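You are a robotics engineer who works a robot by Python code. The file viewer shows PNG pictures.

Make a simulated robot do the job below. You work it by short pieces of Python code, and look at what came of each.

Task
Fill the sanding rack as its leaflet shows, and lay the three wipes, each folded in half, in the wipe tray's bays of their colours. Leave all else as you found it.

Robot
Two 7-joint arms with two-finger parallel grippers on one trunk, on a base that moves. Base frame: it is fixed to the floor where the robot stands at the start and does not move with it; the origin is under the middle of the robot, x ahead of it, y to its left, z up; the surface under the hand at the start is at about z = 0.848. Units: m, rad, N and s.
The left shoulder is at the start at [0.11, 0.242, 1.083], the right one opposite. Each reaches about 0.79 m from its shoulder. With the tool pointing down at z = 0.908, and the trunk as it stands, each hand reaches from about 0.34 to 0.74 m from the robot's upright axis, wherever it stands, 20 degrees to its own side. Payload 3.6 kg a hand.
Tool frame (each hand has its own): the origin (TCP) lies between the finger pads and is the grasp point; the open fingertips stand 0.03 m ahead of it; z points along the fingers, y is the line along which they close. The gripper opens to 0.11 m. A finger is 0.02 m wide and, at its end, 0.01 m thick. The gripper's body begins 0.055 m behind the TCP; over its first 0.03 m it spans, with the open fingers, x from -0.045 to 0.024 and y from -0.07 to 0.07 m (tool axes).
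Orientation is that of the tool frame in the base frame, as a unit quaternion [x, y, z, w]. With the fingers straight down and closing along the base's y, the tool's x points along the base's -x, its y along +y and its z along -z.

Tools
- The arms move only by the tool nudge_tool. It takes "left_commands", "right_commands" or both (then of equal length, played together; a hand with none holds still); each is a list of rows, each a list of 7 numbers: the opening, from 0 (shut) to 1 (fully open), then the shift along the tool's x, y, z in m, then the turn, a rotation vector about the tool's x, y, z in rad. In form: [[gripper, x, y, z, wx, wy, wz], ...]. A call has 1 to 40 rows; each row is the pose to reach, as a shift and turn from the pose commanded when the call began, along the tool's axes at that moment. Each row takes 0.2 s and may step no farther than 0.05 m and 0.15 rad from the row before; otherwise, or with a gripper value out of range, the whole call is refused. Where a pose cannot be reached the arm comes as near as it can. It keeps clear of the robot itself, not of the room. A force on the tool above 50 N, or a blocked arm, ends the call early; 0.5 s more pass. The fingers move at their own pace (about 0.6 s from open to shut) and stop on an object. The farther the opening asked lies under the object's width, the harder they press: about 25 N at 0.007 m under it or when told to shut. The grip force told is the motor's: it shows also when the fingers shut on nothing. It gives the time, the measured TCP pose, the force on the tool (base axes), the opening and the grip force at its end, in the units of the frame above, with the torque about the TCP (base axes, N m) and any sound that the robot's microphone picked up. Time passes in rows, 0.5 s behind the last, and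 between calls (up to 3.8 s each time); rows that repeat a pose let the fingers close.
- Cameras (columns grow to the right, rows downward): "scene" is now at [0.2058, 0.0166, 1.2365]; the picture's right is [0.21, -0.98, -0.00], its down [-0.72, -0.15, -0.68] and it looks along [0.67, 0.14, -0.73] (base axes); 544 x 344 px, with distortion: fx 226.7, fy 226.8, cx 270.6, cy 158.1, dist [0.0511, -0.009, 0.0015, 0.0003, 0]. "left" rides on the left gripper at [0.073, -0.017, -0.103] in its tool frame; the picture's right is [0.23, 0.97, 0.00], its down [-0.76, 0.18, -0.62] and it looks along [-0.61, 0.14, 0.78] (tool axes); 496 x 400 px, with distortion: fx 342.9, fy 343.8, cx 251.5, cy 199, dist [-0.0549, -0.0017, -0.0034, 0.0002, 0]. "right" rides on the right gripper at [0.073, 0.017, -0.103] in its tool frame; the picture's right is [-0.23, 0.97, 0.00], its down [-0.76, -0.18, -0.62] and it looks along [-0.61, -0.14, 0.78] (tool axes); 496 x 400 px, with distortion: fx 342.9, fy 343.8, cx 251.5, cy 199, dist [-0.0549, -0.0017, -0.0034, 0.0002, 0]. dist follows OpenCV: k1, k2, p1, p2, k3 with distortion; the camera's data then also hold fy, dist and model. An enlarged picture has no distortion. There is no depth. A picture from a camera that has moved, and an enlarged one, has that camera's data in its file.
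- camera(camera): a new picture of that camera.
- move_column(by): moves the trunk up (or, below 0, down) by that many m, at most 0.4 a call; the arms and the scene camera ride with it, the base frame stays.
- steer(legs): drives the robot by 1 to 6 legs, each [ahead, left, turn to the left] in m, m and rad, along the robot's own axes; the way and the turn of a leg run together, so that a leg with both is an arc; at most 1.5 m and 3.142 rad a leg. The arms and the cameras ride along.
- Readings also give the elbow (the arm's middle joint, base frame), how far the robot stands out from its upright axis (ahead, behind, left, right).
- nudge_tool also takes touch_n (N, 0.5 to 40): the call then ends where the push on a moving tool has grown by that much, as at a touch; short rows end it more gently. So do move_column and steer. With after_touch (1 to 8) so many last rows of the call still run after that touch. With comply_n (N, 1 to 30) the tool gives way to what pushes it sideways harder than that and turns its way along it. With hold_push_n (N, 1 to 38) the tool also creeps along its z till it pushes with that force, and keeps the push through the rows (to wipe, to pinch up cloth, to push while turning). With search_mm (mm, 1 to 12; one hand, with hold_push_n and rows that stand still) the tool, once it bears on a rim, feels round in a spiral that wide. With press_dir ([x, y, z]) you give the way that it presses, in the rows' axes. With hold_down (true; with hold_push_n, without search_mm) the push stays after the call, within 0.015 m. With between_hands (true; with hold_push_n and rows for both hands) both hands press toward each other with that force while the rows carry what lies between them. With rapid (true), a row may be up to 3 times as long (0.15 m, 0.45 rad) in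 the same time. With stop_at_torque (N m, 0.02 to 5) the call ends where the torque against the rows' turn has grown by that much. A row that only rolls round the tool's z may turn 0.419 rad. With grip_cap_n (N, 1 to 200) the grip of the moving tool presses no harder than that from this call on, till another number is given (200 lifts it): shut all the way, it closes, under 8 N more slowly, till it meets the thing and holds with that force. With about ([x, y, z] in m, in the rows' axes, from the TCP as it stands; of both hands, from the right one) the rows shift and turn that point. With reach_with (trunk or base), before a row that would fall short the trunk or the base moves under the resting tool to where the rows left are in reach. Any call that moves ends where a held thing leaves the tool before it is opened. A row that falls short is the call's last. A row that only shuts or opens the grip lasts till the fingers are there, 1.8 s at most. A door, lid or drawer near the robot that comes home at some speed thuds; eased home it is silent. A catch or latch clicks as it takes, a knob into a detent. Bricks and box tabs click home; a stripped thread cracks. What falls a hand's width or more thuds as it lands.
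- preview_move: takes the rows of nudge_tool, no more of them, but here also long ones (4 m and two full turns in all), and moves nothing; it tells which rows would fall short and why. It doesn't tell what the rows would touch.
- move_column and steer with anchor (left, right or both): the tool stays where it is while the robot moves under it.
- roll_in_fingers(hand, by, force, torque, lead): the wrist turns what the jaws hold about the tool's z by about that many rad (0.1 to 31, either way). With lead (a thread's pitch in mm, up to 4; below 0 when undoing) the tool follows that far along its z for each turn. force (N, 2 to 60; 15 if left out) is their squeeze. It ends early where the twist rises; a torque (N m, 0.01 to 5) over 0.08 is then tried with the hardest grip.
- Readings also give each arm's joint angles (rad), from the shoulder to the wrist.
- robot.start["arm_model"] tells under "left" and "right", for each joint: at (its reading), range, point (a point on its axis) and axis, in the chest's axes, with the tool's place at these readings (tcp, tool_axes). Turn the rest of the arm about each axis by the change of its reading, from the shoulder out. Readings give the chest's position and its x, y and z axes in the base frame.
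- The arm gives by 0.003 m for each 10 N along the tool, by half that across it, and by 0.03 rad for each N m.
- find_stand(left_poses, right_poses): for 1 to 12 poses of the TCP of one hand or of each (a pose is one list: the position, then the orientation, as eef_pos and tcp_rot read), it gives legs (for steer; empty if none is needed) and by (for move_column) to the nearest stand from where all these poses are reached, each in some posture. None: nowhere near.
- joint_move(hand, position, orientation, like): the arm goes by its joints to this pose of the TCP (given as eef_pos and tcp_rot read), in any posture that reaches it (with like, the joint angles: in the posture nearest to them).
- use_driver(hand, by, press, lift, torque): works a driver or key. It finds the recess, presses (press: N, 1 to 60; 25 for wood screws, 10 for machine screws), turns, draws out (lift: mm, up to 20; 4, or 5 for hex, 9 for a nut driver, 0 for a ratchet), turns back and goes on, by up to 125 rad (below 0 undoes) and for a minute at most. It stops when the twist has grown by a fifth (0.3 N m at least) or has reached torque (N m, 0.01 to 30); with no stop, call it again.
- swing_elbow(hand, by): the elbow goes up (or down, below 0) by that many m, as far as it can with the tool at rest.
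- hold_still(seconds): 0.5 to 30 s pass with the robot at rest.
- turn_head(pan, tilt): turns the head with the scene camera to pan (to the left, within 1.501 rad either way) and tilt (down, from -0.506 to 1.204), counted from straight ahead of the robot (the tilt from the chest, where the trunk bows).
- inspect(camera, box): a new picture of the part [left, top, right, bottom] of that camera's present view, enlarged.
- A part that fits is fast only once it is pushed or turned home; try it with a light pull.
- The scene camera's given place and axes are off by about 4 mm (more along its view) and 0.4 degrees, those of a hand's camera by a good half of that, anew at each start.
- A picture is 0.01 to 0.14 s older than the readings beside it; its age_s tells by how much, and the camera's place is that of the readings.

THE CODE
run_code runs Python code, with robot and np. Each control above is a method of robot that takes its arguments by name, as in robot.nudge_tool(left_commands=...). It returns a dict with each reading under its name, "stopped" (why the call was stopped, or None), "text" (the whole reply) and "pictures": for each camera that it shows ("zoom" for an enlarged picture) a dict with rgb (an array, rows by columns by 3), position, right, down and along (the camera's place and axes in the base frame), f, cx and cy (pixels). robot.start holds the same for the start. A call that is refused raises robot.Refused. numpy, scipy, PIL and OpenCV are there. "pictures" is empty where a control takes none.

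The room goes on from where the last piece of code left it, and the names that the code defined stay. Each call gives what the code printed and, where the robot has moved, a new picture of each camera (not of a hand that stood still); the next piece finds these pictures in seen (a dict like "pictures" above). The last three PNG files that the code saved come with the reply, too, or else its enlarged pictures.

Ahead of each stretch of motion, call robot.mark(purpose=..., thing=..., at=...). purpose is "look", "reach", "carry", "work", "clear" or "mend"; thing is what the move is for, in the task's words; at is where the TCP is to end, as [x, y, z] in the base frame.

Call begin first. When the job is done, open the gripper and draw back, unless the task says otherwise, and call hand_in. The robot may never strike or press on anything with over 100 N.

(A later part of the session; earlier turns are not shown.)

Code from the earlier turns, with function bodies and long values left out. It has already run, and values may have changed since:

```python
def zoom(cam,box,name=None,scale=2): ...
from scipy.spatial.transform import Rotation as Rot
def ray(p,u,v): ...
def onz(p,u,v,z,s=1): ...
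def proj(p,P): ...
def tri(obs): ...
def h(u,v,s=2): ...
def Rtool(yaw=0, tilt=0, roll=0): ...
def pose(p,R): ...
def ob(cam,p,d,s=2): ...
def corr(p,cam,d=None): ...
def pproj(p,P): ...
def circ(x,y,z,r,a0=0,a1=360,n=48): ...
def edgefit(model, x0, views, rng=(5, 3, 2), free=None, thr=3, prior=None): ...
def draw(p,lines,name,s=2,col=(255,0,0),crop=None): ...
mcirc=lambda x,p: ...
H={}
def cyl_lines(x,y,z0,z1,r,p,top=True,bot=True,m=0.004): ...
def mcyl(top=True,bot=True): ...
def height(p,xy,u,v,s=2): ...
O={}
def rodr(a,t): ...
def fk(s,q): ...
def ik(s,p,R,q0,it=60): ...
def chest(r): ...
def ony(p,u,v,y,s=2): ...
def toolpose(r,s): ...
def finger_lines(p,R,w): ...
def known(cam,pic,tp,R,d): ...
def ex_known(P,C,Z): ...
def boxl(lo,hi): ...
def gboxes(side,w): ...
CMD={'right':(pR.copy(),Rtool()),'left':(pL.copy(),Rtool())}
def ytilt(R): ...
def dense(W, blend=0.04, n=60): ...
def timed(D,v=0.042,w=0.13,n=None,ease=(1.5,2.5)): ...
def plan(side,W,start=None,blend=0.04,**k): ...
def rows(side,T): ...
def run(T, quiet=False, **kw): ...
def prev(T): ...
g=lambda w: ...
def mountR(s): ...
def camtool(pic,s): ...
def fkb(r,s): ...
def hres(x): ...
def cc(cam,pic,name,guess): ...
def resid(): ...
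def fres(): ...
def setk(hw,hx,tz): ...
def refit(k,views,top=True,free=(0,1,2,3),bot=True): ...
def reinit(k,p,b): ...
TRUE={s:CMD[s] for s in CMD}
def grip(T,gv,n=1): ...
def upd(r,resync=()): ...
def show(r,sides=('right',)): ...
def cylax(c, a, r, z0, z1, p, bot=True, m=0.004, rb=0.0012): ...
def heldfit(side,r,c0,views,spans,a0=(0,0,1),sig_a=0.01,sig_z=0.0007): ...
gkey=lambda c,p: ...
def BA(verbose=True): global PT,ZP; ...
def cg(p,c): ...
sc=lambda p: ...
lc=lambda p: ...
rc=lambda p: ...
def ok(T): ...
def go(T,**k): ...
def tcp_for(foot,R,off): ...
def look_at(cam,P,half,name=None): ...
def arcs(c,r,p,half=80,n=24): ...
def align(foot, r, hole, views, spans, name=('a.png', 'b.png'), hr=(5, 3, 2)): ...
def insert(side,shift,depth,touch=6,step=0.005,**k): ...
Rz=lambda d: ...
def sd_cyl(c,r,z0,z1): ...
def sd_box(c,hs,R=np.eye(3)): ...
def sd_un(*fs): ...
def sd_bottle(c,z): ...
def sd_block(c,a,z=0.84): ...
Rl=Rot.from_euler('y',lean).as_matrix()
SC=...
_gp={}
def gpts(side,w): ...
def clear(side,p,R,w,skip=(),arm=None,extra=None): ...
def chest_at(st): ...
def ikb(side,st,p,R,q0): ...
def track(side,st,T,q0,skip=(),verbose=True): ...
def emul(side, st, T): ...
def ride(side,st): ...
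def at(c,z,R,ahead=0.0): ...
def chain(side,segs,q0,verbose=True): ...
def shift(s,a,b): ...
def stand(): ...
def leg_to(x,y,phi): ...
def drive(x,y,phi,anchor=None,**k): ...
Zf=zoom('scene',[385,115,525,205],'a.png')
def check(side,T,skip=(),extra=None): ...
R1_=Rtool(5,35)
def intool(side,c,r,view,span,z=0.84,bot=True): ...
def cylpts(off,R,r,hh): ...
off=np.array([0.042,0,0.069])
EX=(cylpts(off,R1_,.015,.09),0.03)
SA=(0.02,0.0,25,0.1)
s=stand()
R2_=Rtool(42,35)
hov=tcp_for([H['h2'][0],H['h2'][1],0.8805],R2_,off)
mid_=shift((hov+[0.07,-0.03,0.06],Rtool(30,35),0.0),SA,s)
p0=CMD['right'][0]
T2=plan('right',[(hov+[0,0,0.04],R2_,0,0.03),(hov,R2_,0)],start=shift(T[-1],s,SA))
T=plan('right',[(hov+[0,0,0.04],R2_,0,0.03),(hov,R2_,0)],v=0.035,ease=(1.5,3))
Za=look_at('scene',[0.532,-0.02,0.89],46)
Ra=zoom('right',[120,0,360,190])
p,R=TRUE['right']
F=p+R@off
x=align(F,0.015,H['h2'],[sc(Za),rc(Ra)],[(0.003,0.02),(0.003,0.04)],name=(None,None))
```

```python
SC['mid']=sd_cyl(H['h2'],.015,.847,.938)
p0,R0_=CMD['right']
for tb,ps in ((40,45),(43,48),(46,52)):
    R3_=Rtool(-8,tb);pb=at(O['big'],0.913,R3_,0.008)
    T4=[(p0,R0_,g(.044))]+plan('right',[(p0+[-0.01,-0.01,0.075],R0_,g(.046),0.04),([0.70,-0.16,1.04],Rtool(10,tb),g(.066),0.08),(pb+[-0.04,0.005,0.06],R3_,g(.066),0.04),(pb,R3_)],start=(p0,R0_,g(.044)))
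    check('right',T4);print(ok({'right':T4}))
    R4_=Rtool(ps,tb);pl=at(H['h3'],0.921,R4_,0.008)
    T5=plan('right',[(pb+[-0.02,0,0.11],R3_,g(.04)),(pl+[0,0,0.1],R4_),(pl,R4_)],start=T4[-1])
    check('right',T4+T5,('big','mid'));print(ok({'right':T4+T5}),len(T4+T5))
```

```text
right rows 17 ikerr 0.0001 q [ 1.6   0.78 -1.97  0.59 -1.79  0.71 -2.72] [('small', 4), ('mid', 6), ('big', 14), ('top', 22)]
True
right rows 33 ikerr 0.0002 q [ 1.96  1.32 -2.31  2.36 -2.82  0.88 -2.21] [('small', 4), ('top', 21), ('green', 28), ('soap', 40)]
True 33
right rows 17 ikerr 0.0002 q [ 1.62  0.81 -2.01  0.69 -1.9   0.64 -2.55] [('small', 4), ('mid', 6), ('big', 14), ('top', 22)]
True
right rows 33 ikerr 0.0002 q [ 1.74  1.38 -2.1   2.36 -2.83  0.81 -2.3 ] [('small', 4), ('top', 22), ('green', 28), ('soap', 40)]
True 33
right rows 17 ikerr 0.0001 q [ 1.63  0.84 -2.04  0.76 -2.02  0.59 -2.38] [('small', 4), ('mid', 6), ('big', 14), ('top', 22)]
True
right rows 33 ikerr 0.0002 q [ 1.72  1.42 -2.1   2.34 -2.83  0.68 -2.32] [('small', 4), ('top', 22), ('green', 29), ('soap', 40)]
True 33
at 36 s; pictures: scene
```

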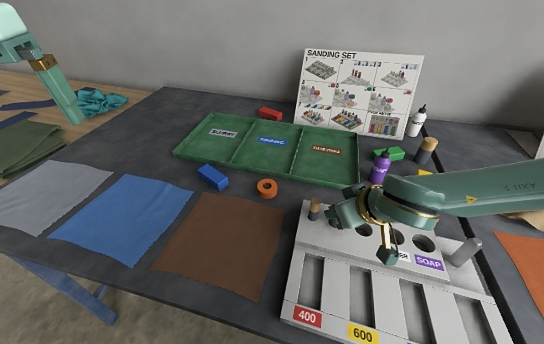

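```python
tb=40;R3_=Rtool(-8,tb);pb=at(O['big'],0.912,R3_,0.008)
robot.mark(purpose='clear',thing='middle dowel',at=list(p0+[-0.01,-0.01,0.075]))
r=go({'right':[(p0,R0_,g(.041))]},quiet=True)
T4=plan('right',[(p0+[-0.01,-0.01,0.075],R0_,g(.042),0.04),([0.70,-0.16,1.04],Rtool(10,tb),g(.066),0.08),(pb+[-0.04,0.005,0.06],R3_,g(.066),0.04),(pb,R3_)])
check('right',T4)
robot.mark(purpose='reach',thing='thick dowel',at=list(pb))
r=go({'right':T4})
Rb=zoom('right',[90,0,390,240],'a.png')
x,o,e=intool('right',O['big'],0.019,rc(Rb),(0.005,0.08),bot=False);print(x,o,e)
```

```text
right rows 16 ikerr 0.0001 q [ 1.6   0.78 -1.97  0.59 -1.78  0.71 -2.73] [('mid', 5), ('small', 7), ('big', 14), ('green', 27)]
t 40.0 stopped: None
  right [ 0.8839 -0.259   0.9174] err mm [ 0.  -2.1 -0.7] rot [-1. -3. -2.] yaw/tilt [-8.1 40.2] F [0.8, -0.2, 0.2] T [0.0, 0.03, 0.02] w 0.0658 gf 0.0 q [1.59, 0.792, -1.93, 0.604, -1.824, 0.712, -2.723]
  * right joints allow a turn about the tool's z of [5.76, -0.175]
[ 0.8899 -0.2589] [0.0454 0.0009 0.063 ] 0.21983422999989483
at 40 s; pictures: scene, right, a.png
```

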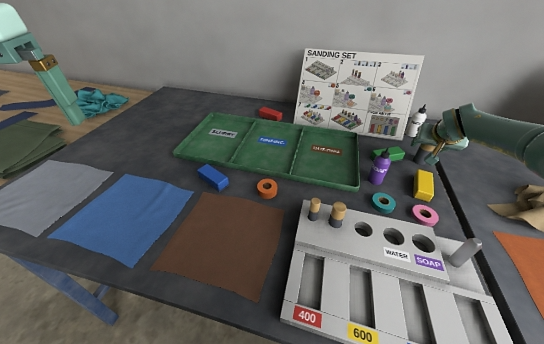

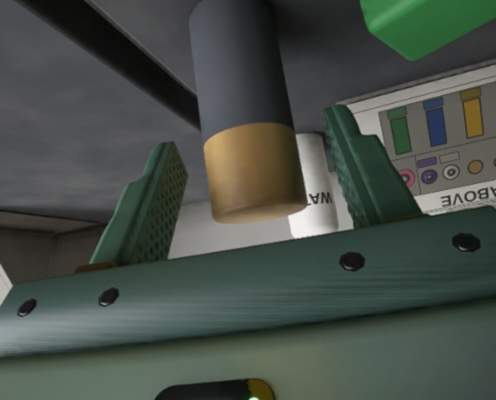

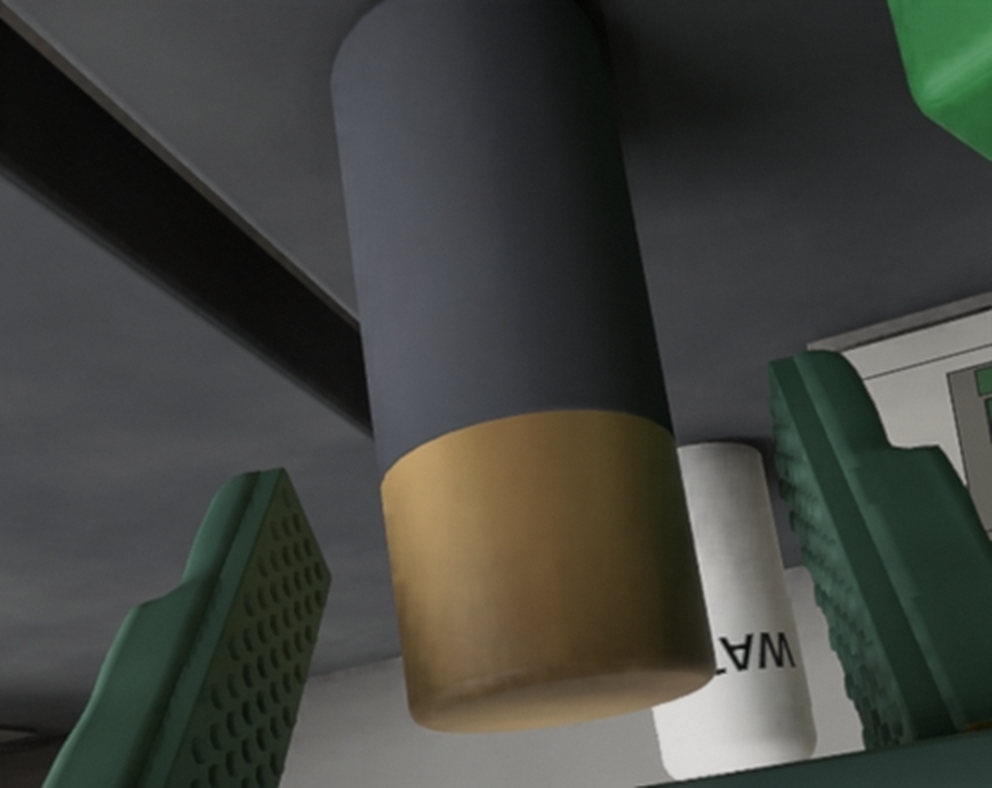

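```python
p0,R0_=CMD['right']
r=go({'right':[(p0,R0_,0.0)]})
Rb=zoom('right',[90,0,390,240])
x,off,e=intool('right',O['big'],0.019,rc(Rb),(0.005,0.05),bot=False);print(x,off,e)
p,R=TRUE['right'];o2=R.T@(np.r_[O['big'][:2],0.84]-p);print('by scene',o2)
assert 0.034<r['right_grip_width']<0.04
off=(off+o2)/2;off[1]=0
EX=(cylpts(off,R3_,.019,.09),0.038)
R4_=Rtool(46,tb);hov=tcp_for([H['h3'][0],H['h3'][1],0.8805],R4_,off)
T=plan('right',[(p0+[-0.015,0,0.10],R3_,0,0.06),([0.66,-0.17,1.03],Rtool(22,tb),0,0.08),(hov+[0,0,0.05],R4_,0,0.035),(hov,R4_,0)],ease=(1.5,3))
assert check('right',T[1:-2],('big',),EX)>8
robot.mark(purpose='carry',thing='thick dowel',at=list(hov-[0,0,0.033]))
r=go({'right':T})
Za=look_at('scene',[0.532,-0.06,0.89],46);Ra=zoom('right',[100,0,380,220])
p,R=TRUE['right'];F=p+R@off;print('foot by arm',F,H['h3'])
x=align(F,0.019,H['h3'],[sc(Za)],[(0.003,0.018)])
draw(rc(Ra),cylax(F,np.array([0,0,1.]),.019,0.003,0.04,rc(Ra))+[circ(*H[k]) for k in H],'b.png')
```

```text
t 41.1 stopped: None
  right [ 0.884  -0.2584  0.9169] err mm [ 0.  -1.6 -1.2] rot [-2. -1. -1.] yaw/tilt [-8.1 40.1] F [0.3, 0.3, -0.2] T [-0.02, -0.01, -0.04] w 0.037 gf 24.9 q [1.588, 0.789, -1.93, 0.6, -1.822, 0.716, -2.726]
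  * left_mean force [0.07, -0.13, -0.12]
  * right_mean force [0.19, 0.07, 0.28]
  * right joints allow a turn about the tool's z of [5.76, -0.175]
[ 0.8906 -0.2596] [ 0.0443 -0.      0.0632] 0.2310136753828911
by scene [0.0457 0.0017 0.062 ]
right rows 12 ikerr 0.0001 q [ 2.1   1.39 -2.22  2.43 -2.56  0.98 -2.47] [('top', 31), ('mid', 31), ('green', 39), ('table', 52)]
t 44.6 stopped: None
  right [ 0.527  -0.073   0.9573] err mm [-1.9 -3.7 -0.1] rot [ 5.  4. -1.] yaw/tilt [45.9 40.1] F [-0.4, 0.7, -0.2] T [0.0, 0.01, -0.01] w 0.037 gf 25.4 q [1.962, 1.408, -2.18, 2.409, -2.646, 0.929, -2.426]
  * right joints allow a turn about the tool's z of [5.585, -0.698]
foot by arm [ 0.5306 -0.0685  0.8804] [ 0.5329 -0.0652  0.8761  0.0201]
  view: foot [ 0.5304 -0.0675] hole [ 0.5327 -0.065 ] diff mm [2.3 2.5] slope [-0.75  0.27] 0.23 0.19
  shift mm [2.3 2.5] foot z 0.8804
at 45 s; pictures: scene, right, a.png, b.png
```

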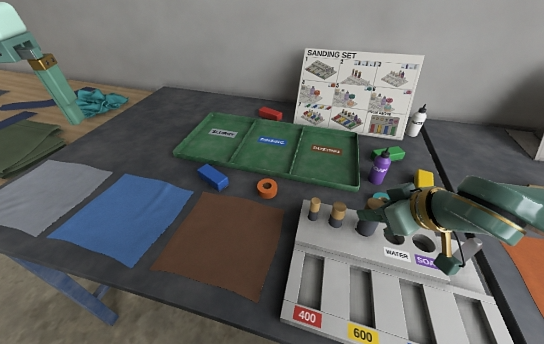

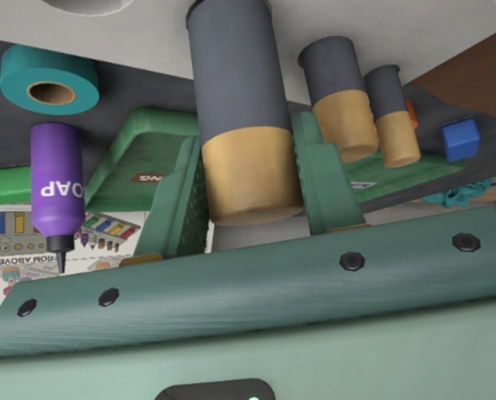

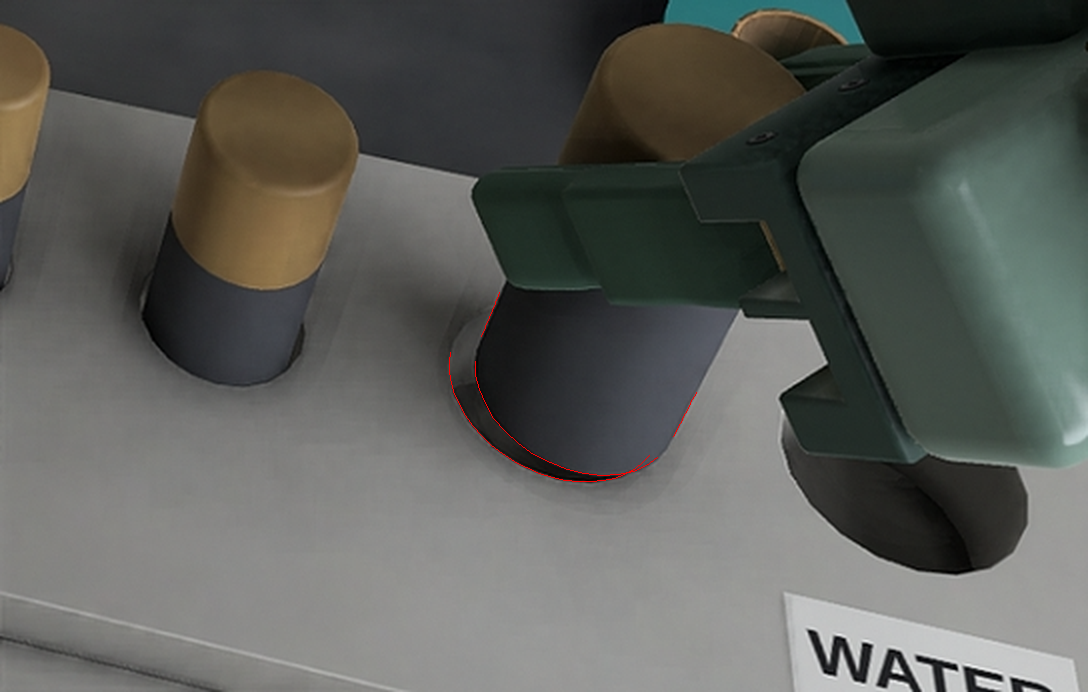

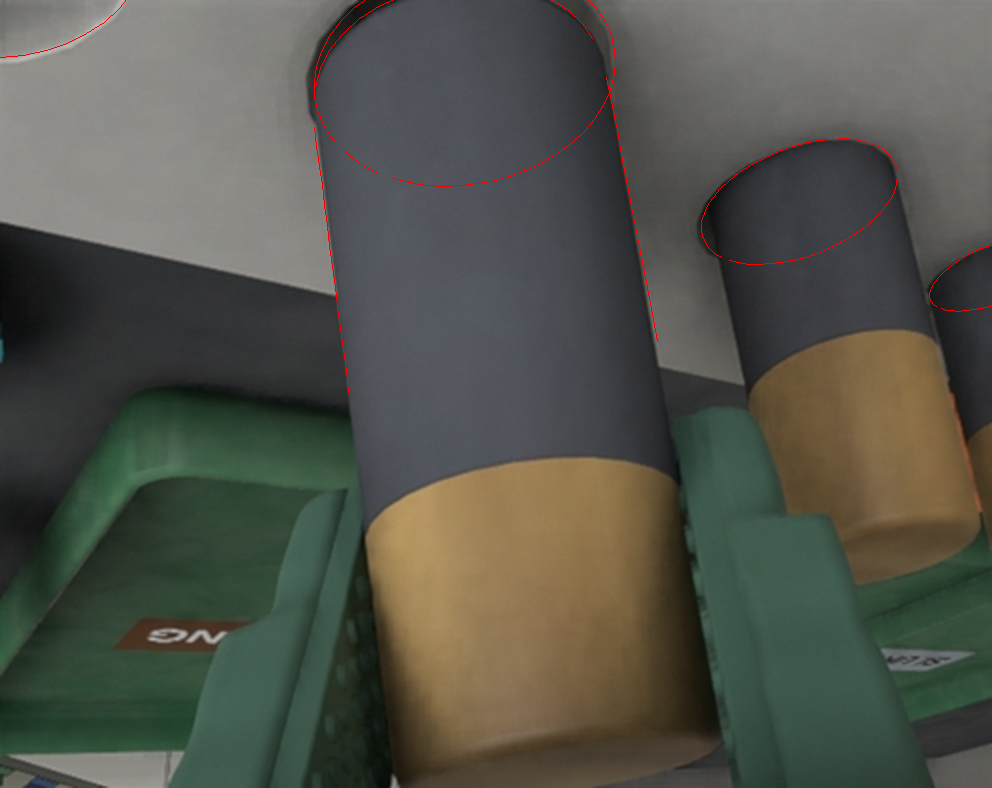

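```python
r=insert('right',[0.0023,0.0025],0.036)
print(TRUE['right'][0]+TRUE['right'][1]@off)
```

```text
t 47.1 stopped: stopped in row 9 (right hand): the force on the tool changed by as much as was asked; the commanded pose now lies on the row's line, as far along as the tool got
  right [ 0.5298 -0.0691  0.9255] err mm [0. 0. 0.] rot [-0.  0.  0.] yaw/tilt [46.  40.3] F [0.5, 0.2, 1.7] T [-0.02, -0.05, 0.02] w 0.037 gf 24.6 q [1.847, 1.354, -2.187, 2.356, -2.789, 0.867, -2.297]
  * right joints allow a turn about the tool's z of [5.585, -0.873]
  * stopped in row 9 (right hand) the force on the tool changed by as much as was asked; the commanded pose now lies on the row's line, as far along as the tool got
[ 0.5339 -0.0645  0.8487]
at 47 s; pictures: scene, right
```

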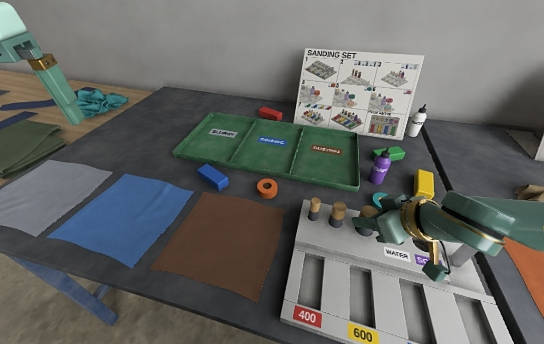

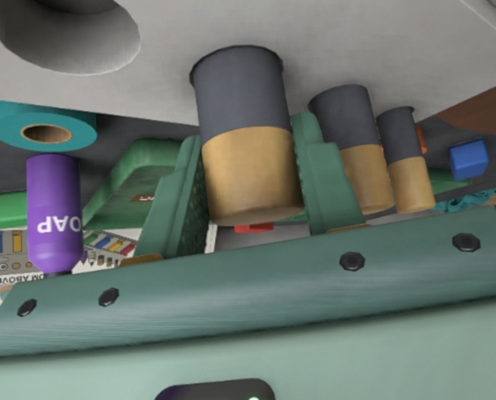

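```python
SC['big']=sd_cyl(H['h3'],.019,.847,.938)
print('leaflet corner',onz(sc(Zf),391,379,0.84,2),ony(sc(Zf),465,150,-0.22))
qs=np.array([1.77,0.92,-2.12,1.04,-1.91,0.76,-2.57])
for st in((0.15,0,55,0.1),):
  for th in(40,46,52,58):
    for ps in(5,15,25,35):
        Rw=Rtool(ps,th);pw=at(O['water'],0.905,Rw,0.012)
        q,e,A=ikb('right',st,pw,Rw,qs);d=np.linalg.norm(A[5]-A[1]);dw=np.linalg.norm(pw-0.19*Rw[:,2]-A[1])
        print(st,th,ps,'dw',round(dw,3),'e',round(e,4),q.round(2),clear('right',pw,Rw,0.054,('water',),A))
```

```text
leaflet corner [ 1.005  -0.2216  0.84  ] [ 1.0543 -0.22    0.9288]
(0.15, 0, 55, 0.1) 40 5 dw 0.592 e 0.0272 [ 1.81  1.64 -2.23  0.89 -1.57  0.47 -2.97] [('leaflet', -3), ('table', 45), ('green', 65)]
(0.15, 0, 55, 0.1) 40 15 dw 0.603 e 0.0526 [ 1.42  1.68 -1.9   1.01 -1.57  0.36 -2.97] [('leaflet', -3), ('table', 45), ('green', 80)]
(0.15, 0, 55, 0.1) 40 25 dw 0.618 e 0.0791 [ 1.07  1.69 -1.67  1.08 -1.51  0.2  -2.97] [('leaflet', -2), ('table', 45), ('green', 99)]
(0.15, 0, 55, 0.1) 40 35 dw 0.635 e 0.1052 [ 1.19  1.72 -1.79  1.15 -1.65  0.16 -2.97] [('leaflet', 2), ('table', 45), ('green', 106)]
(0.15, 0, 55, 0.1) 46 5 dw 0.581 e 0.0166 [ 2.11  1.67 -2.5   0.89 -1.57  0.36 -2.97] [('leaflet', -4), ('table', 45), ('green', 54)]
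(0.15, 0, 55, 0.1) 46 15 dw 0.594 e 0.0458 [ 1.57  1.67 -2.12  1.   -1.45  0.19 -2.97] [('leaflet', -2), ('table', 45), ('green', 72)]
(0.15, 0, 55, 0.1) 46 25 dw 0.611 e 0.0732 [ 1.31  1.7  -1.91  1.08 -1.47  0.09 -2.97] [('leaflet', -1), ('table', 45), ('green', 92)]
(0.15, 0, 55, 0.1) 46 35 dw 0.631 e 0.1038 [ 1.37  1.7  -2.04  1.13 -1.51 -0.   -2.97] [('leaflet', 4), ('table', 45), ('green', 96)]
(0.15, 0, 55, 0.1) 52 5 dw 0.573 e 0.0081 [ 2.08  1.68 -2.54  0.9  -1.46  0.2  -2.97] [('leaflet', -2), ('table', 46), ('green', 46)]
(0.15, 0, 55, 0.1) 52 15 dw 0.587 e 0.0408 [ 2.3   1.82 -2.54  1.01 -1.81  0.27 -2.97] [('leaflet', -2), ('table', 46), ('green', 66)]
(0.15, 0, 55, 0.1) 52 25 dw 0.606 e 0.0025 [ 0.8   1.35 -1.79  0.19 -2.4  -0.9  -1.16] [('leaflet', 0), ('table', 46), ('green', 88)]
(0.15, 0, 55, 0.1) 52 35 dw 0.628 e 0.0582 [ 1.13  1.37 -2.54  0.38 -1.61 -1.15 -1.38] [('leaflet', 5), ('table', 46), ('green', 96)]
(0.15, 0, 55, 0.1) 58 5 dw 0.568 e 0.0002 [ 1.88  1.63 -2.54  0.88 -1.91 -0.07 -2.23] [('leaflet', -1), ('table', 36), ('green', 39)]
(0.15, 0, 55, 0.1) 58 15 dw 0.583 e 0.0 [ 1.3   1.55 -2.19  0.71 -2.13 -0.43 -1.71] [('leaflet', -1), ('table', 36), ('green', 61)]
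(0.15, 0, 55, 0.1) 58 25 dw 0.603 e 0.0002 [ 0.84  1.33 -2.26  0.22 -1.75 -0.92 -1.36] [('leaflet', 0), ('table', 36), ('green', 86)]
(0.15, 0, 55, 0.1) 58 35 dw 0.627 e 0.0716 [ 0.68  1.24 -2.52  0.07 -1.21 -1.25 -1.27] [('leaflet', 4), ('table', 36), ('green', 92)]
at 47 s; pictures: none, as the robot has not moved
```

```python
def gboxes(side,w):
    cy=0.017 if side=='right' else -0.017
    B=[]
    for s in (-1,1):
        for t,z0,z1 in ((0.0105,0.004,0.03),(0.016,-0.055,0.004)):
            ys=sorted([s*w/2,s*(w/2+t)]);B.append(([-.01,ys[0],z0],[.01,ys[1],z1]))
    B+=[([-.045,-.07,-.085],[.024,.07,-.055]),([-.045,-.06,-.135],[.042,.06,-.085]),([.055,cy-.028,-.14],[.105,cy+.028,-.085])]
    return B
_gp.clear()
SC['leaflet']=sd_box(np.array([1.003,-0.0105,0.84])+Rl@[0.003,0,0.155],[0.003,0.2105,0.155],Rl)
FLIP=Rz(180)
rng=np.random.default_rng(0)
def bestik(side,st,p,R,seeds):
    out=[]
    for q in seeds:
        q,e,A=ikb(side,st,p,R,q)
        if e<1e-3: out.append((q,A))
    return out
for th in(45,50,55):
    for ps in(5,12,20):
      for z in (0.905,0.913):
        Rw=Rtool(ps,th)@FLIP;pw=at(O['water'],z,Rw,0.02)
        q,e,A=ikb('right',(0.15,0,55,0.1),pw,Rw,qs+[0,0,0,0,0,0,3]);dw=np.linalg.norm(pw-0.19*Rw[:,2]-A[1])
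        print(th,ps,z,'dw',round(dw,3),'e',round(e,4),q.round(2),clear('right',pw,Rw,0.052,('water',),A)[:2])
```

```text
45 5 0.905 dw 0.577 e 0.0001 [ 2.1   1.64 -2.54  0.79 -1.15  0.42 -0.25] [('leaflet', -2), ('table', 51)]
45 5 0.913 dw 0.575 e 0.0001 [ 2.16  1.67 -2.49  0.81 -1.33  0.48 -0.19] [('leaflet', -3), ('table', 59)]
45 12 0.905 dw 0.585 e 0.0002 [ 1.92  1.58 -2.54  0.68 -0.51  0.47 -0.84] [('leaflet', -2), ('table', 51)]
45 12 0.913 dw 0.583 e 0.0001 [ 2.05  1.62 -2.54  0.71 -0.75  0.5  -0.72] [('leaflet', 2), ('table', 59)]
45 20 0.905 dw 0.598 e 0.0001 [ 1.53  1.46 -2.53  0.46  0.15  0.73 -1.39] [('leaflet', 3), ('table', 51)]
45 20 0.913 dw 0.596 e 0.0002 [ 1.66  1.49 -2.54  0.5  -0.01  0.7  -1.32] [('leaflet', 3), ('table', 59)]
50 5 0.905 dw 0.569 e 0.0001 [ 2.07  1.69 -2.49  0.87 -1.26  0.29 -0.11] [('leaflet', -2), ('table', 51)]
50 5 0.913 dw 0.567 e 0.0001 [ 2.09  1.72 -2.42  0.89 -1.4   0.34 -0.05] [('leaflet', -2), ('table', 59)]
50 12 0.905 dw 0.578 e 0.0001 [ 1.98  1.64 -2.54  0.77 -0.42  0.34 -0.92] [('leaflet', -1), ('table', 51)]
50 12 0.913 dw 0.576 e 0.0002 [ 2.15  1.7  -2.54  0.79 -0.82  0.39 -0.7 ] [('leaflet', 3), ('table', 59)]
50 20 0.905 dw 0.592 e 0.0049 [ 2.94  1.93 -2.54  0.66 -1.63  0.8  -0.94] [('leaflet', 4), ('table', 51)]
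50 20 0.913 dw 0.59 e 0.0026 [ 2.94  1.91 -2.54  0.65 -1.62  0.82 -0.94] [('leaflet', 3), ('table', 59)]
55 5 0.905 dw 0.563 e 0.0002 [ 1.91  1.69 -2.41  0.93 -1.21  0.1   0.01] [('leaflet', -2), ('table', 51)]
55 5 0.913 dw 0.561 e 0.0001 [ 1.86  1.71 -2.32  0.95 -1.37  0.13  0.11] [('leaflet', 0), ('table', 59)]
55 12 0.905 dw 0.573 e 0.0 [ 1.    1.62 -1.77  0.82 -2.46 -0.28  1.61] [('leaflet', 0), ('table', 51)]
55 12 0.913 dw 0.571 e 0.0002 [ 2.57  1.88 -2.54  0.85 -1.42  0.44 -0.53] [('leaflet', 3), ('table', 59)]
55 20 0.905 dw 0.588 e 0.0007 [ 2.94  1.96 -2.54  0.65 -1.48  0.72 -1.04] [('leaflet', 4), ('table', 51)]
55 20 0.913 dw 0.586 e 0.0 [ 2.87  1.93 -2.54  0.67 -1.42  0.71 -1.02] [('leaflet', 3), ('table', 59)]
at 47 s; pictures: none, as the robot has not moved
```

```python
def emul2(side,L):
    # L: list of (stand,p,R): coarse rows, all seen from the robot
    s=stand();TT=[]
    for st,p,R in L:
        a=shift((np.array(p),R,0.5),(st[0],st[1],st[2],s[3]),s);TT.append(a)
    return robot.preview_move(**{side+'_commands':rows(side,TT)})['text']
def mix(a,b,f): return tuple(np.array(a)*(1-f)+np.array(b)*f)
SA=tuple(stand());SB=(0.15,0.003,57,0.1)
p0,R0_=CMD['right']
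for th,ps in ((48,14),(52,15)):
  Rw=Rtool(ps,th)@FLIP;pw=at(O['water'],0.911,Rw,0.02)
  an=np.array([0.85,-0.27,1.06]);Ra_=Rtool(0,th)@FLIP
  L=[(SA,p0+[-0.01,-0.01,0.09],R0_),(SA,[0.62,-0.16,1.09],Rtool(30,35)@Rz(50)),(SA,[0.74,-0.22,1.09],Rtool(15,35)@Rz(110)),(SA,an,Ra_)]
  L+=[(mix(SA,SB,f),an,Ra_) for f in(.33,.66,1)]
  L+=[(SB,pw-Rw[:,2]*0.06,Rw),(SB,pw,Rw),(SB,pw+[-0.02,-0.01,0.06],Rw)]
  print(th,ps,emul2('right',L))
  for SP in((0.0,0,10,0.1),(0.02,0.02,12,0.1),(-0.02,0,5,0.1)):
    an2=np.array([0.80,-0.24,1.03]);Rb_=Rtool(15,th)@FLIP
    L2=L+[(SB,an2,Rb_)]+[(mix(SB,SP,f),an2,Rb_) for f in(.33,.66,1)]
    for pp in(25,35,45):
        Rp=Rtool(pp,th)@FLIP;pl=at(H['h4'],0.919,Rp,0.02)
        t=emul2('right',L2+[(SP,pl+[0,0,0.09],Rp),(SP,pl,Rp)])
        print('  ',SP,pp,clear('right',pl,Rp,0.05,('water',))[:2],t[:150])
```

```text
48 14 right hand would fall short: row 4, 5, 6, 7, 8, 9, 10 (row 4: joint 7 at its end (1 is at the shoulder); short by 0.079 m and 3.124 rad; another posture of the arm reaches the last pose; with reach_with the robot looks for a place from which the rows are in reach)
   (0.0, 0, 10, 0.1) 25 [('big', 8), ('top', 28)] right hand would fall short: row 4, 5, 6, 7, 8, 9, 10, 11, 12, 13, 16 (row 4: joint 7 at its end (1 is at the shoulder); short by 0.079 m and 3.124 ra
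   (0.0, 0, 10, 0.1) 35 [('big', 10), ('post', 20)] right hand would fall short: row 4, 5, 6, 7, 8, 9, 10, 11, 12, 13, 15, 16 (row 4: joint 7 at its end (1 is at the shoulder); short by 0.079 m and 3.12
   (0.0, 0, 10, 0.1) 45 [('post', 7), ('big', 14)] right hand would fall short: row 4, 5, 6, 7, 8, 9, 10, 11, 12, 13, 15, 16 (row 4: joint 7 at its end (1 is at the shoulder); short by 0.079 m and 3.12
   (0.02, 0.02, 12, 0.1) 25 [('big', 8), ('top', 28)] right hand would fall short: row 4, 5, 6, 7, 8, 9, 10, 11, 12, 13, 16 (row 4: joint 7 at its end (1 is at the shoulder); short by 0.079 m and 3.124 ra
   (0.02, 0.02, 12, 0.1) 35 [('big', 10), ('post', 20)] right hand would fall short: row 4, 5, 6, 7, 8, 9, 10, 11, 12, 13, 15, 16 (row 4: joint 7 at its end (1 is at the shoulder); short by 0.079 m and 3.12
   (0.02, 0.02, 12, 0.1) 45 [('post', 7), ('big', 14)] right hand would fall short: row 4, 5, 6, 7, 8, 9, 10, 11, 12, 13, 15, 16 (row 4: joint 7 at its end (1 is at the shoulder); short by 0.079 m and 3.12
   (-0.02, 0, 5, 0.1) 25 [('big', 8), ('top', 28)] right hand would fall short: row 4, 5, 6, 7, 8, 9, 10, 11, 12, 13, 16 (row 4: joint 7 at its end (1 is at the shoulder); short by 0.079 m and 3.124 ra
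   (-0.02, 0, 5, 0.1) 35 [('big', 10), ('post', 20)] right hand would fall short: row 4, 5, 6, 7, 8, 9, 10, 11, 12, 13, 15, 16 (row 4: joint 7 at its end (1 is at the shoulder); short by 0.079 m and 3.12
   (-0.02, 0, 5, 0.1) 45 [('post', 7), ('big', 14)] right hand would fall short: row 4, 5, 6, 7, 8, 9, 10, 11, 12, 13, 15, 16 (row 4: joint 7 at its end (1 is at the shoulder); short by 0.079 m and 3.12
52 15 right hand would fall short: row 4, 5, 6, 7, 8, 9, 10 (row 4: joint 7 at its end (1 is at the shoulder); short by 0.079 m and 3.089 rad; another posture of the arm reaches the last pose; with reach_with the robot looks for a place from which the rows are in reach)
   (0.0, 0, 10, 0.1) 25 [('big', 8), ('top', 28)] right hand would fall short: row 4, 5, 6, 7, 8, 9, 10, 11, 12, 13, 15, 16 (row 4: joint 7 at its end (1 is at the shoulder); short by 0.079 m and 3.08
   (0.0, 0, 10, 0.1) 35 [('big', 10), ('post', 20)] right hand would fall short: row 4, 5, 6, 7, 8, 9, 10, 11, 12, 13, 15, 16 (row 4: joint 7 at its end (1 is at the shoulder); short by 0.079 m and 3.08
   (0.0, 0, 10, 0.1) 45 [('post', 5), ('big', 14)] right hand would fall short: row 4, 5, 6, 7, 8, 9, 10, 11, 12, 13, 15, 16 (row 4: joint 7 at its end (1 is at the shoulder); short by 0.079 m and 3.08
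   (0.02, 0.02, 12, 0.1) 25 [('big', 8), ('top', 28)] right hand would fall short: row 4, 5, 6, 7, 8, 9, 10, 11, 12, 13, 15, 16 (row 4: joint 7 at its end (1 is at the shoulder); short by 0.079 m and 3.08
   (0.02, 0.02, 12, 0.1) 35 [('big', 10), ('post', 20)] right hand would fall short: row 4, 5, 6, 7, 8, 9, 10, 11, 12, 13, 15, 16 (row 4: joint 7 at its end (1 is at the shoulder); short by 0.079 m and 3.08
   (0.02, 0.02, 12, 0.1) 45 [('post', 5), ('big', 14)] right hand would fall short: row 4, 5, 6, 7, 8, 9, 10, 11, 12, 13, 15, 16 (row 4: joint 7 at its end (1 is at the shoulder); short by 0.079 m and 3.08
   (-0.02, 0, 5, 0.1) 25 [('big', 8), ('top', 28)] right hand would fall short: row 4, 5, 6, 7, 8, 9, 10, 11, 12, 13, 16 (row 4: joint 7 at its end (1 is at the shoulder); short by 0.079 m and 3.089 ra
   (-0.02, 0, 5, 0.1) 35 [('big', 10), ('post', 20)] right hand would fall short: row 4, 5, 6, 7, 8, 9, 10, 11, 12, 13, 15, 16 (row 4: joint 7 at its end (1 is at the shoulder); short by 0.079 m and 3.08
   (-0.02, 0, 5, 0.1) 45 [('post', 5), ('big', 14)] right hand would fall short: row 4, 5, 6, 7, 8, 9, 10, 11, 12, 13, 15, 16 (row 4: joint 7 at its end (1 is at the shoulder); short by 0.079 m and 3.08
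at 47 s; pictures: scene
```

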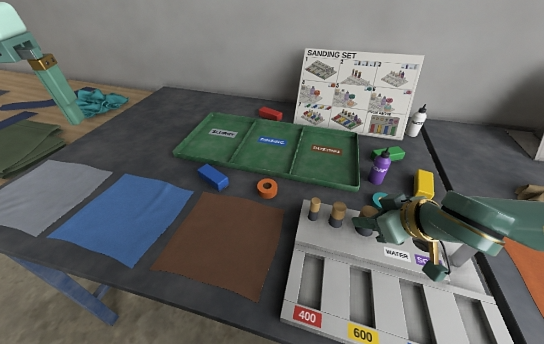

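```python
def rows(side,T):
    p0,R0=CMD[side];out=[];last=np.zeros(3)
    for p,R,gv in T:
        v=Rot.from_matrix(R0.T@R).as_rotvec();n=np.linalg.norm(v)
        if n>1e-6:
            v2=v*(1-2*np.pi/n)
            if np.linalg.norm(v2-last)<np.linalg.norm(v-last): v=v2
        last=v
        out.append([float(np.clip(gv,0,1))]+[float(x) for x in R0.T@(np.array(p)-p0)]+[float(x) for x in v])
    return out
for th,ps in ((48,14),(52,15)):
  Rw=Rtool(ps,th)@FLIP;pw=at(O['water'],0.911,Rw,0.02)
  an=np.array([0.85,-0.27,1.06]);Ra_=Rtool(0,th)@FLIP
  L=[(SA,p0+[-0.01,-0.01,0.09],R0_),(SA,[0.62,-0.16,1.09],Rtool(30,35)@Rz(50)),(SA,[0.74,-0.22,1.09],Rtool(15,35)@Rz(110)),(SA,an,Ra_)]
  L+=[(mix(SA,SB,f),an,Ra_) for f in(.33,.66,1)]
  L+=[(SB,pw-Rw[:,2]*0.06,Rw),(SB,pw,Rw),(SB,pw+[-0.02,-0.01,0.06],Rw)]
  print(th,ps,emul2('right',L))
  for SP in((0.0,0,10,0.1),(0.02,0.02,12,0.1),(-0.02,0,5,0.1)):
    an2=np.array([0.80,-0.24,1.03]);Rb_=Rtool(15,th)@FLIP
    L2=L+[(SB,an2,Rb_)]+[(mix(SB,SP,f),an2,Rb_) for f in(.33,.66,1)]
    for pp in(25,35):
        Rp=Rtool(pp,th)@FLIP;pl=at(H['h4'],0.919,Rp,0.02)
        t=emul2('right',L2+[(SP,pl+[0,0,0.09],Rp),(SP,pl,Rp)])
        print('  ',SP,pp,t[:150])
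```

```text
48 14 every row is in reach
   (0.0, 0, 10, 0.1) 25 right hand would fall short: row 16 (row 16: joint 5 at its end (1 is at the shoulder); short by 0.065 m and 0.0 rad; another posture of the arm reach
   (0.0, 0, 10, 0.1) 35 every row is in reach
   (0.02, 0.02, 12, 0.1) 25 right hand would fall short: row 16 (row 16: joint 5 at its end (1 is at the shoulder); short by 0.073 m and 0.0 rad; another posture of the arm reach
   (0.02, 0.02, 12, 0.1) 35 every row is in reach
   (-0.02, 0, 5, 0.1) 25 right hand would fall short: row 16 (row 16: joint 5 at its end (1 is at the shoulder); short by 0.034 m and 0.0 rad; another posture of the arm reach
   (-0.02, 0, 5, 0.1) 35 every row is in reach
52 15 every row is in reach
   (0.0, 0, 10, 0.1) 25 right hand would fall short: row 15, 16 (row 15: joint 5 at its end (1 is at the shoulder); short by 0.006 m and 0.0 rad; another posture of the arm r
   (0.0, 0, 10, 0.1) 35 every row is in reach
   (0.02, 0.02, 12, 0.1) 25 right hand would fall short: row 15, 16 (row 15: joint 5 at its end (1 is at the shoulder); short by 0.019 m and 0.017 rad; another posture of the arm
   (0.02, 0.02, 12, 0.1) 35 every row is in reach
   (-0.02, 0, 5, 0.1) 25 right hand would fall short: row 16 (row 16: joint 5 at its end (1 is at the shoulder); short by 0.073 m and 0.0 rad; another posture of the arm reach
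   (-0.02, 0, 5, 0.1) 35 every row is in reach
at 47 s; pictures: scene
```

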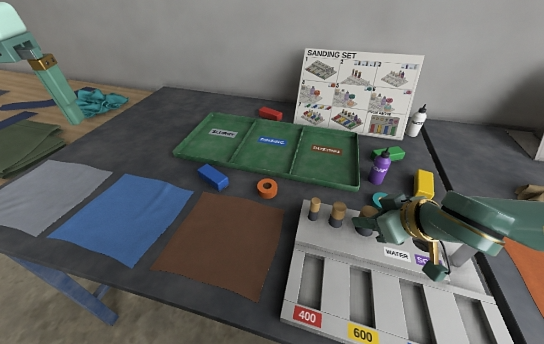

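```python
th=48;Rw=Rtool(15,th)@FLIP;pw=at(O['water'],0.911,Rw,0.02);Ra_=Rtool(3,th)@FLIP;an=np.array([0.85,-0.275,1.04])
robot.mark(purpose='clear',thing='thick dowel',at=list(p0+[-0.01,-0.01,0.08]))
T=plan('right',[(p0+[-0.005,-0.01,0.085],R0_,g(.05),0.04),([0.63,-0.16,1.08],Rtool(32,40)@Rz(55),g(.05),0.08),([0.74,-0.22,1.08],Rtool(17,42)@Rz(118),g(.05),0.08),(an,Ra_,g(.05))],start=(p0,R0_,g(.05)),w=0.13)
check('right',T)
rw=np.array(rows('right',T));print(np.linalg.norm(np.diff(rw[:,4:],axis=0),axis=1).max())
assert ok({'right':T})
r=go({'right':[(p0,R0_,g(.05))]},quiet=True)
robot.mark(purpose='reach',thing='water bottle',at=list(pw))
r=go({'right':T})
```

```text
right rows 33 ikerr 0.0 q [ 1.86  1.17 -1.86  1.18 -2.12  0.81  0.4 ] [('big', 5), ('mid', 13), ('top', 33), ('small', 100)]
0.13774340596524895
t 54.7 stopped: None
  right [ 0.8511 -0.2734  1.0409] err mm [1.1 1.6 0.9] rot [-0.  2. -2.] yaw/tilt [-177.1   47.9] F [-0.9, 0.5, 0.2] T [0.01, 0.01, 0.02] w 0.0501 gf 0.0 q [1.803, 1.171, -1.765, 1.18, -2.157, 0.85, 0.38]
  * right joints allow a turn about the tool's z of [2.793, -3.491]
at 55 s; pictures: scene, right
```

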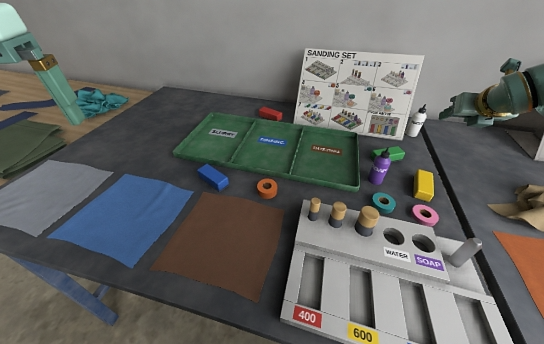

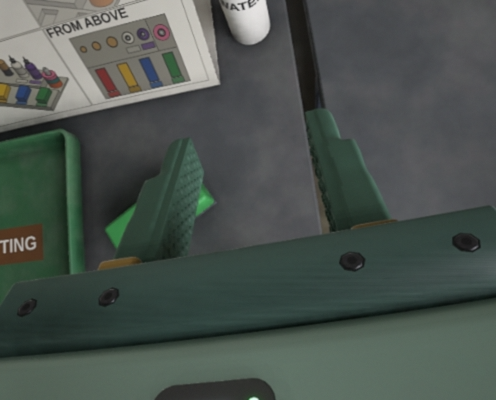

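```python
Rc=zoom('right',[170,0,320,120],'a.png')
x,e=edgefit(lambda x,p:cylax(np.array([x[0],x[1],0.84]),np.array([0,0,1.]),0.021,0.004,0.04,p,True,rb=0.003),O['water'][:2],[rc(Rc)],rng=(14,8,4,2));print('water',x,e)
r=drive(0.148,0.004,57,'right')
```

```text
water [ 1.0637 -0.2597] 0.2724927902508202
t 59.7 stopped: None
  left [0.1851 0.5553 1.213 ] err mm [0. 0. 0.] rot [ 0. -0. -0.] yaw/tilt [57.7  0.7] F [-0.6, 0.8, -0.2] T [-0.03, -0.02, 0.0] w 0.1101 gf 0.1 q [2.524, 0.759, -2.037, 1.587, 2.829, -2.08, 1.438]
  right [ 0.8529 -0.2721  1.0404] err mm [0. 0. 0.] rot [0. 0. 0.] yaw/tilt [-176.7   47.9] F [-0.6, 0.0, 0.2] T [0.02, -0.01, 0.02] w 0.0501 gf 0.1 q [1.827, 2.515, -1.623, 1.948, -2.283, 0.991, 0.241]
leg [ 0.102 -0.081  0.557] stand [ 0.1466  0.0045 57.1522  0.0994] [0.1451, 0.0034, 1.0] [0.531, 0.326, 0.514, 0.786]
at 60 s; pictures: scene, left, a.png
```

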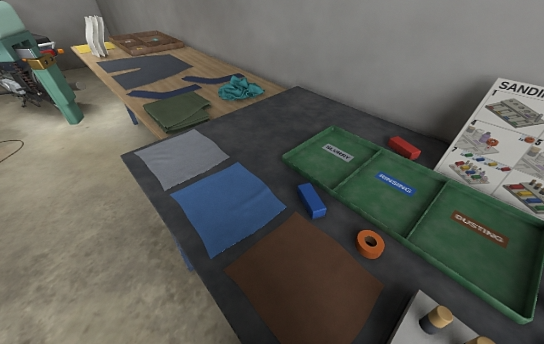

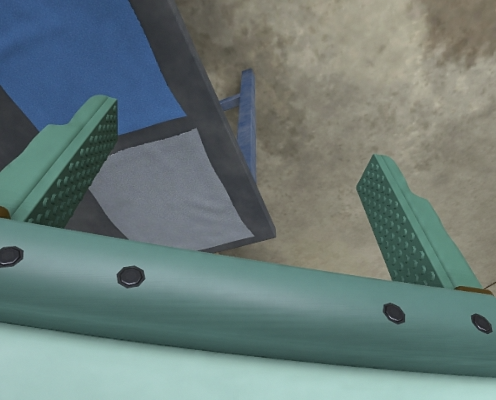

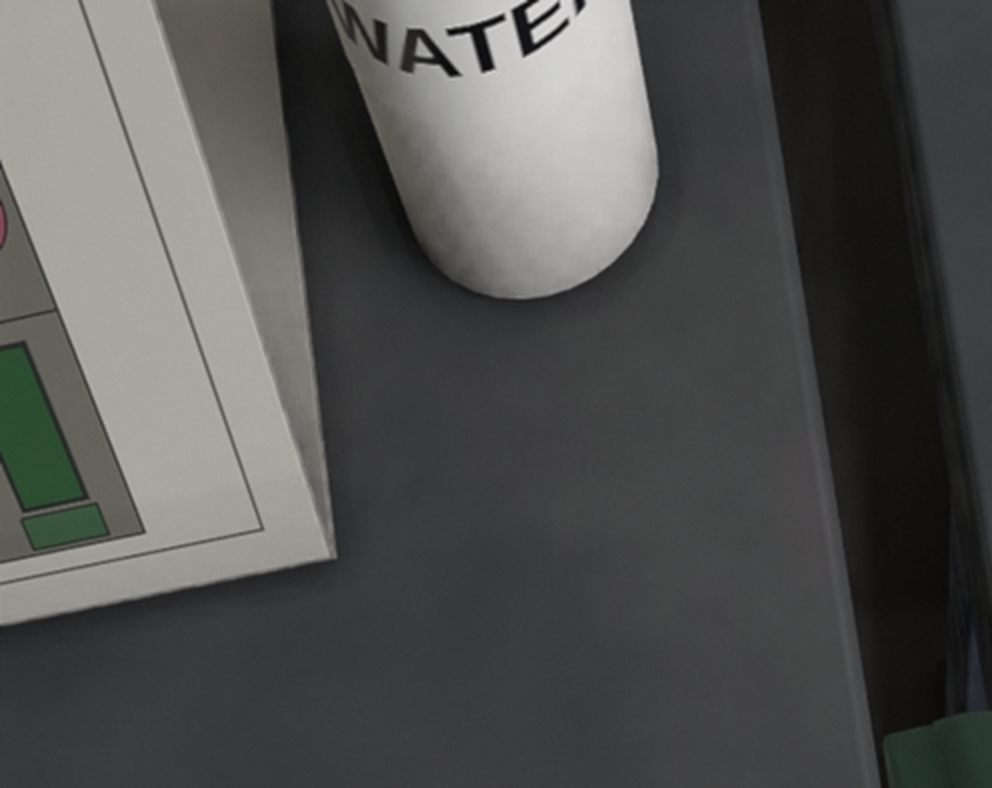

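```python
print('corner',onz(rc(Rc),337,558,0.84,2),'base edge',onz(rc(Rc),272,2,0.84,2))
O['water'][:2]=[1.0642,-0.2595];pw=at(O['water'],0.911,Rw,0.02)
T=plan('right',[(pw-Rw[:,2]*0.09,Rw,g(.05),0.03),(pw-Rw[:,2]*0.05,Rw,g(.05))],v=0.035,ease=(1.5,3))
T2=plan('right',[(pw,Rw)],start=T[-1]);check('right',T+T2);assert ok({'right':T+T2})
r=go({'right':T})
Rc=zoom('right',[130,0,380,200],'a.png')
x,o,e=intool('right',O['water'],0.021,rc(Rc),(0.004,0.075));print(x,o,e)
```

```text
corner [ 1.0053 -0.2207  0.84  ] base edge [ 1.1091 -0.2185  0.84  ]
right rows 12 ikerr 0.0001 q [ 2.78  1.87 -2.54  0.62 -1.53  0.75 -0.81] [('leaflet', 3), ('water', 4), ('table', 57), ('soap', 122)]
t 61.6 stopped: None
  right [ 1.0118 -0.2734  0.9592] err mm [-2.1 -0.4  1.3] rot [ 2. -4. -2.] yaw/tilt [-165.1   48.3] F [0.1, 0.8, -0.2] T [0.0, 0.01, 0.0] w 0.0501 gf 0.1 q [2.178, 2.002, -2.03, 1.019, -1.655, 0.726, -0.52]
  * right joints allow a turn about the tool's z of [3.84, -2.443]
[ 1.0631 -0.26  ] [-0.0536  0.0003  0.1189] 0.28808217731247154
at 62 s; pictures: scene, right, a.png
```

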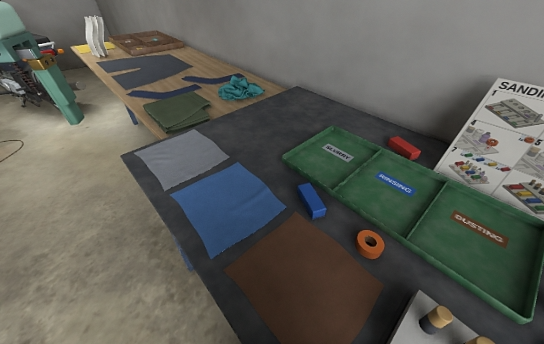

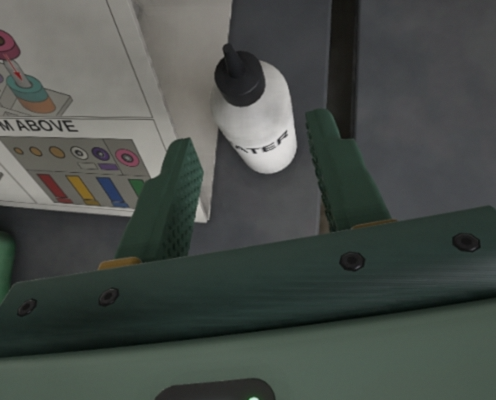

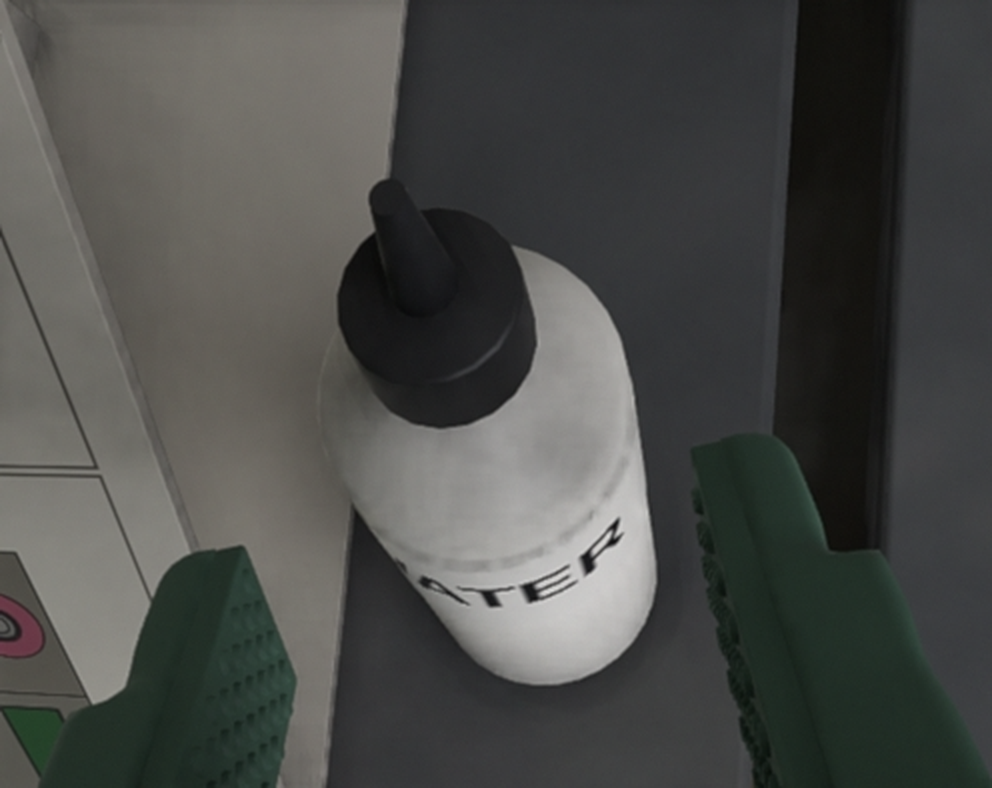

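```python
def onplane(p,u,v,P0,n,s=2):
    o,d=ray(p,(u+.5)/s-.5,(v+.5)/s-.5);return o+d*((np.array(P0)-o)@n)/(d@n)
for uv in((8,25),(192,546)): print(onplane(rc(Rc),*uv,[1.004,0,0.84],Rl[:,0]))
p0,R0_=CMD['right'];tg=p0+R0_[:,2]*0.0505+R0_[:,1]*0.0008
print(clear('right',TRUE['right'][0]+tg-p0,R0_,0.05))
r=go({'right':plan('right',[(tg,R0_,g(.05))],v=0.014,ease=(1,2))})
Rc=zoom('right',[130,30,380,270],'a.png')
```

```text
[ 1.0784 -0.2191  0.9741]
[ 1.0438 -0.2187  0.9119]
[('water', 3), ('leaflet', 5), ('table', 58)]
t 63.0 stopped: None
  right [ 1.0506 -0.2641  0.9231] err mm [ 0.2 -0.1 -0.9] rot [ 2. -5. -2.] yaw/tilt [-165.1   48.3] F [0.3, 0.0, 0.1] T [0.0, 0.01, -0.02] w 0.0501 gf 0.2 q [2.67, 1.847, -2.562, 0.634, -1.37, 0.695, -0.812]
  * right joints allow a turn about the tool's z of [3.665, -2.094]
at 63 s; pictures: scene, right, a.png
```

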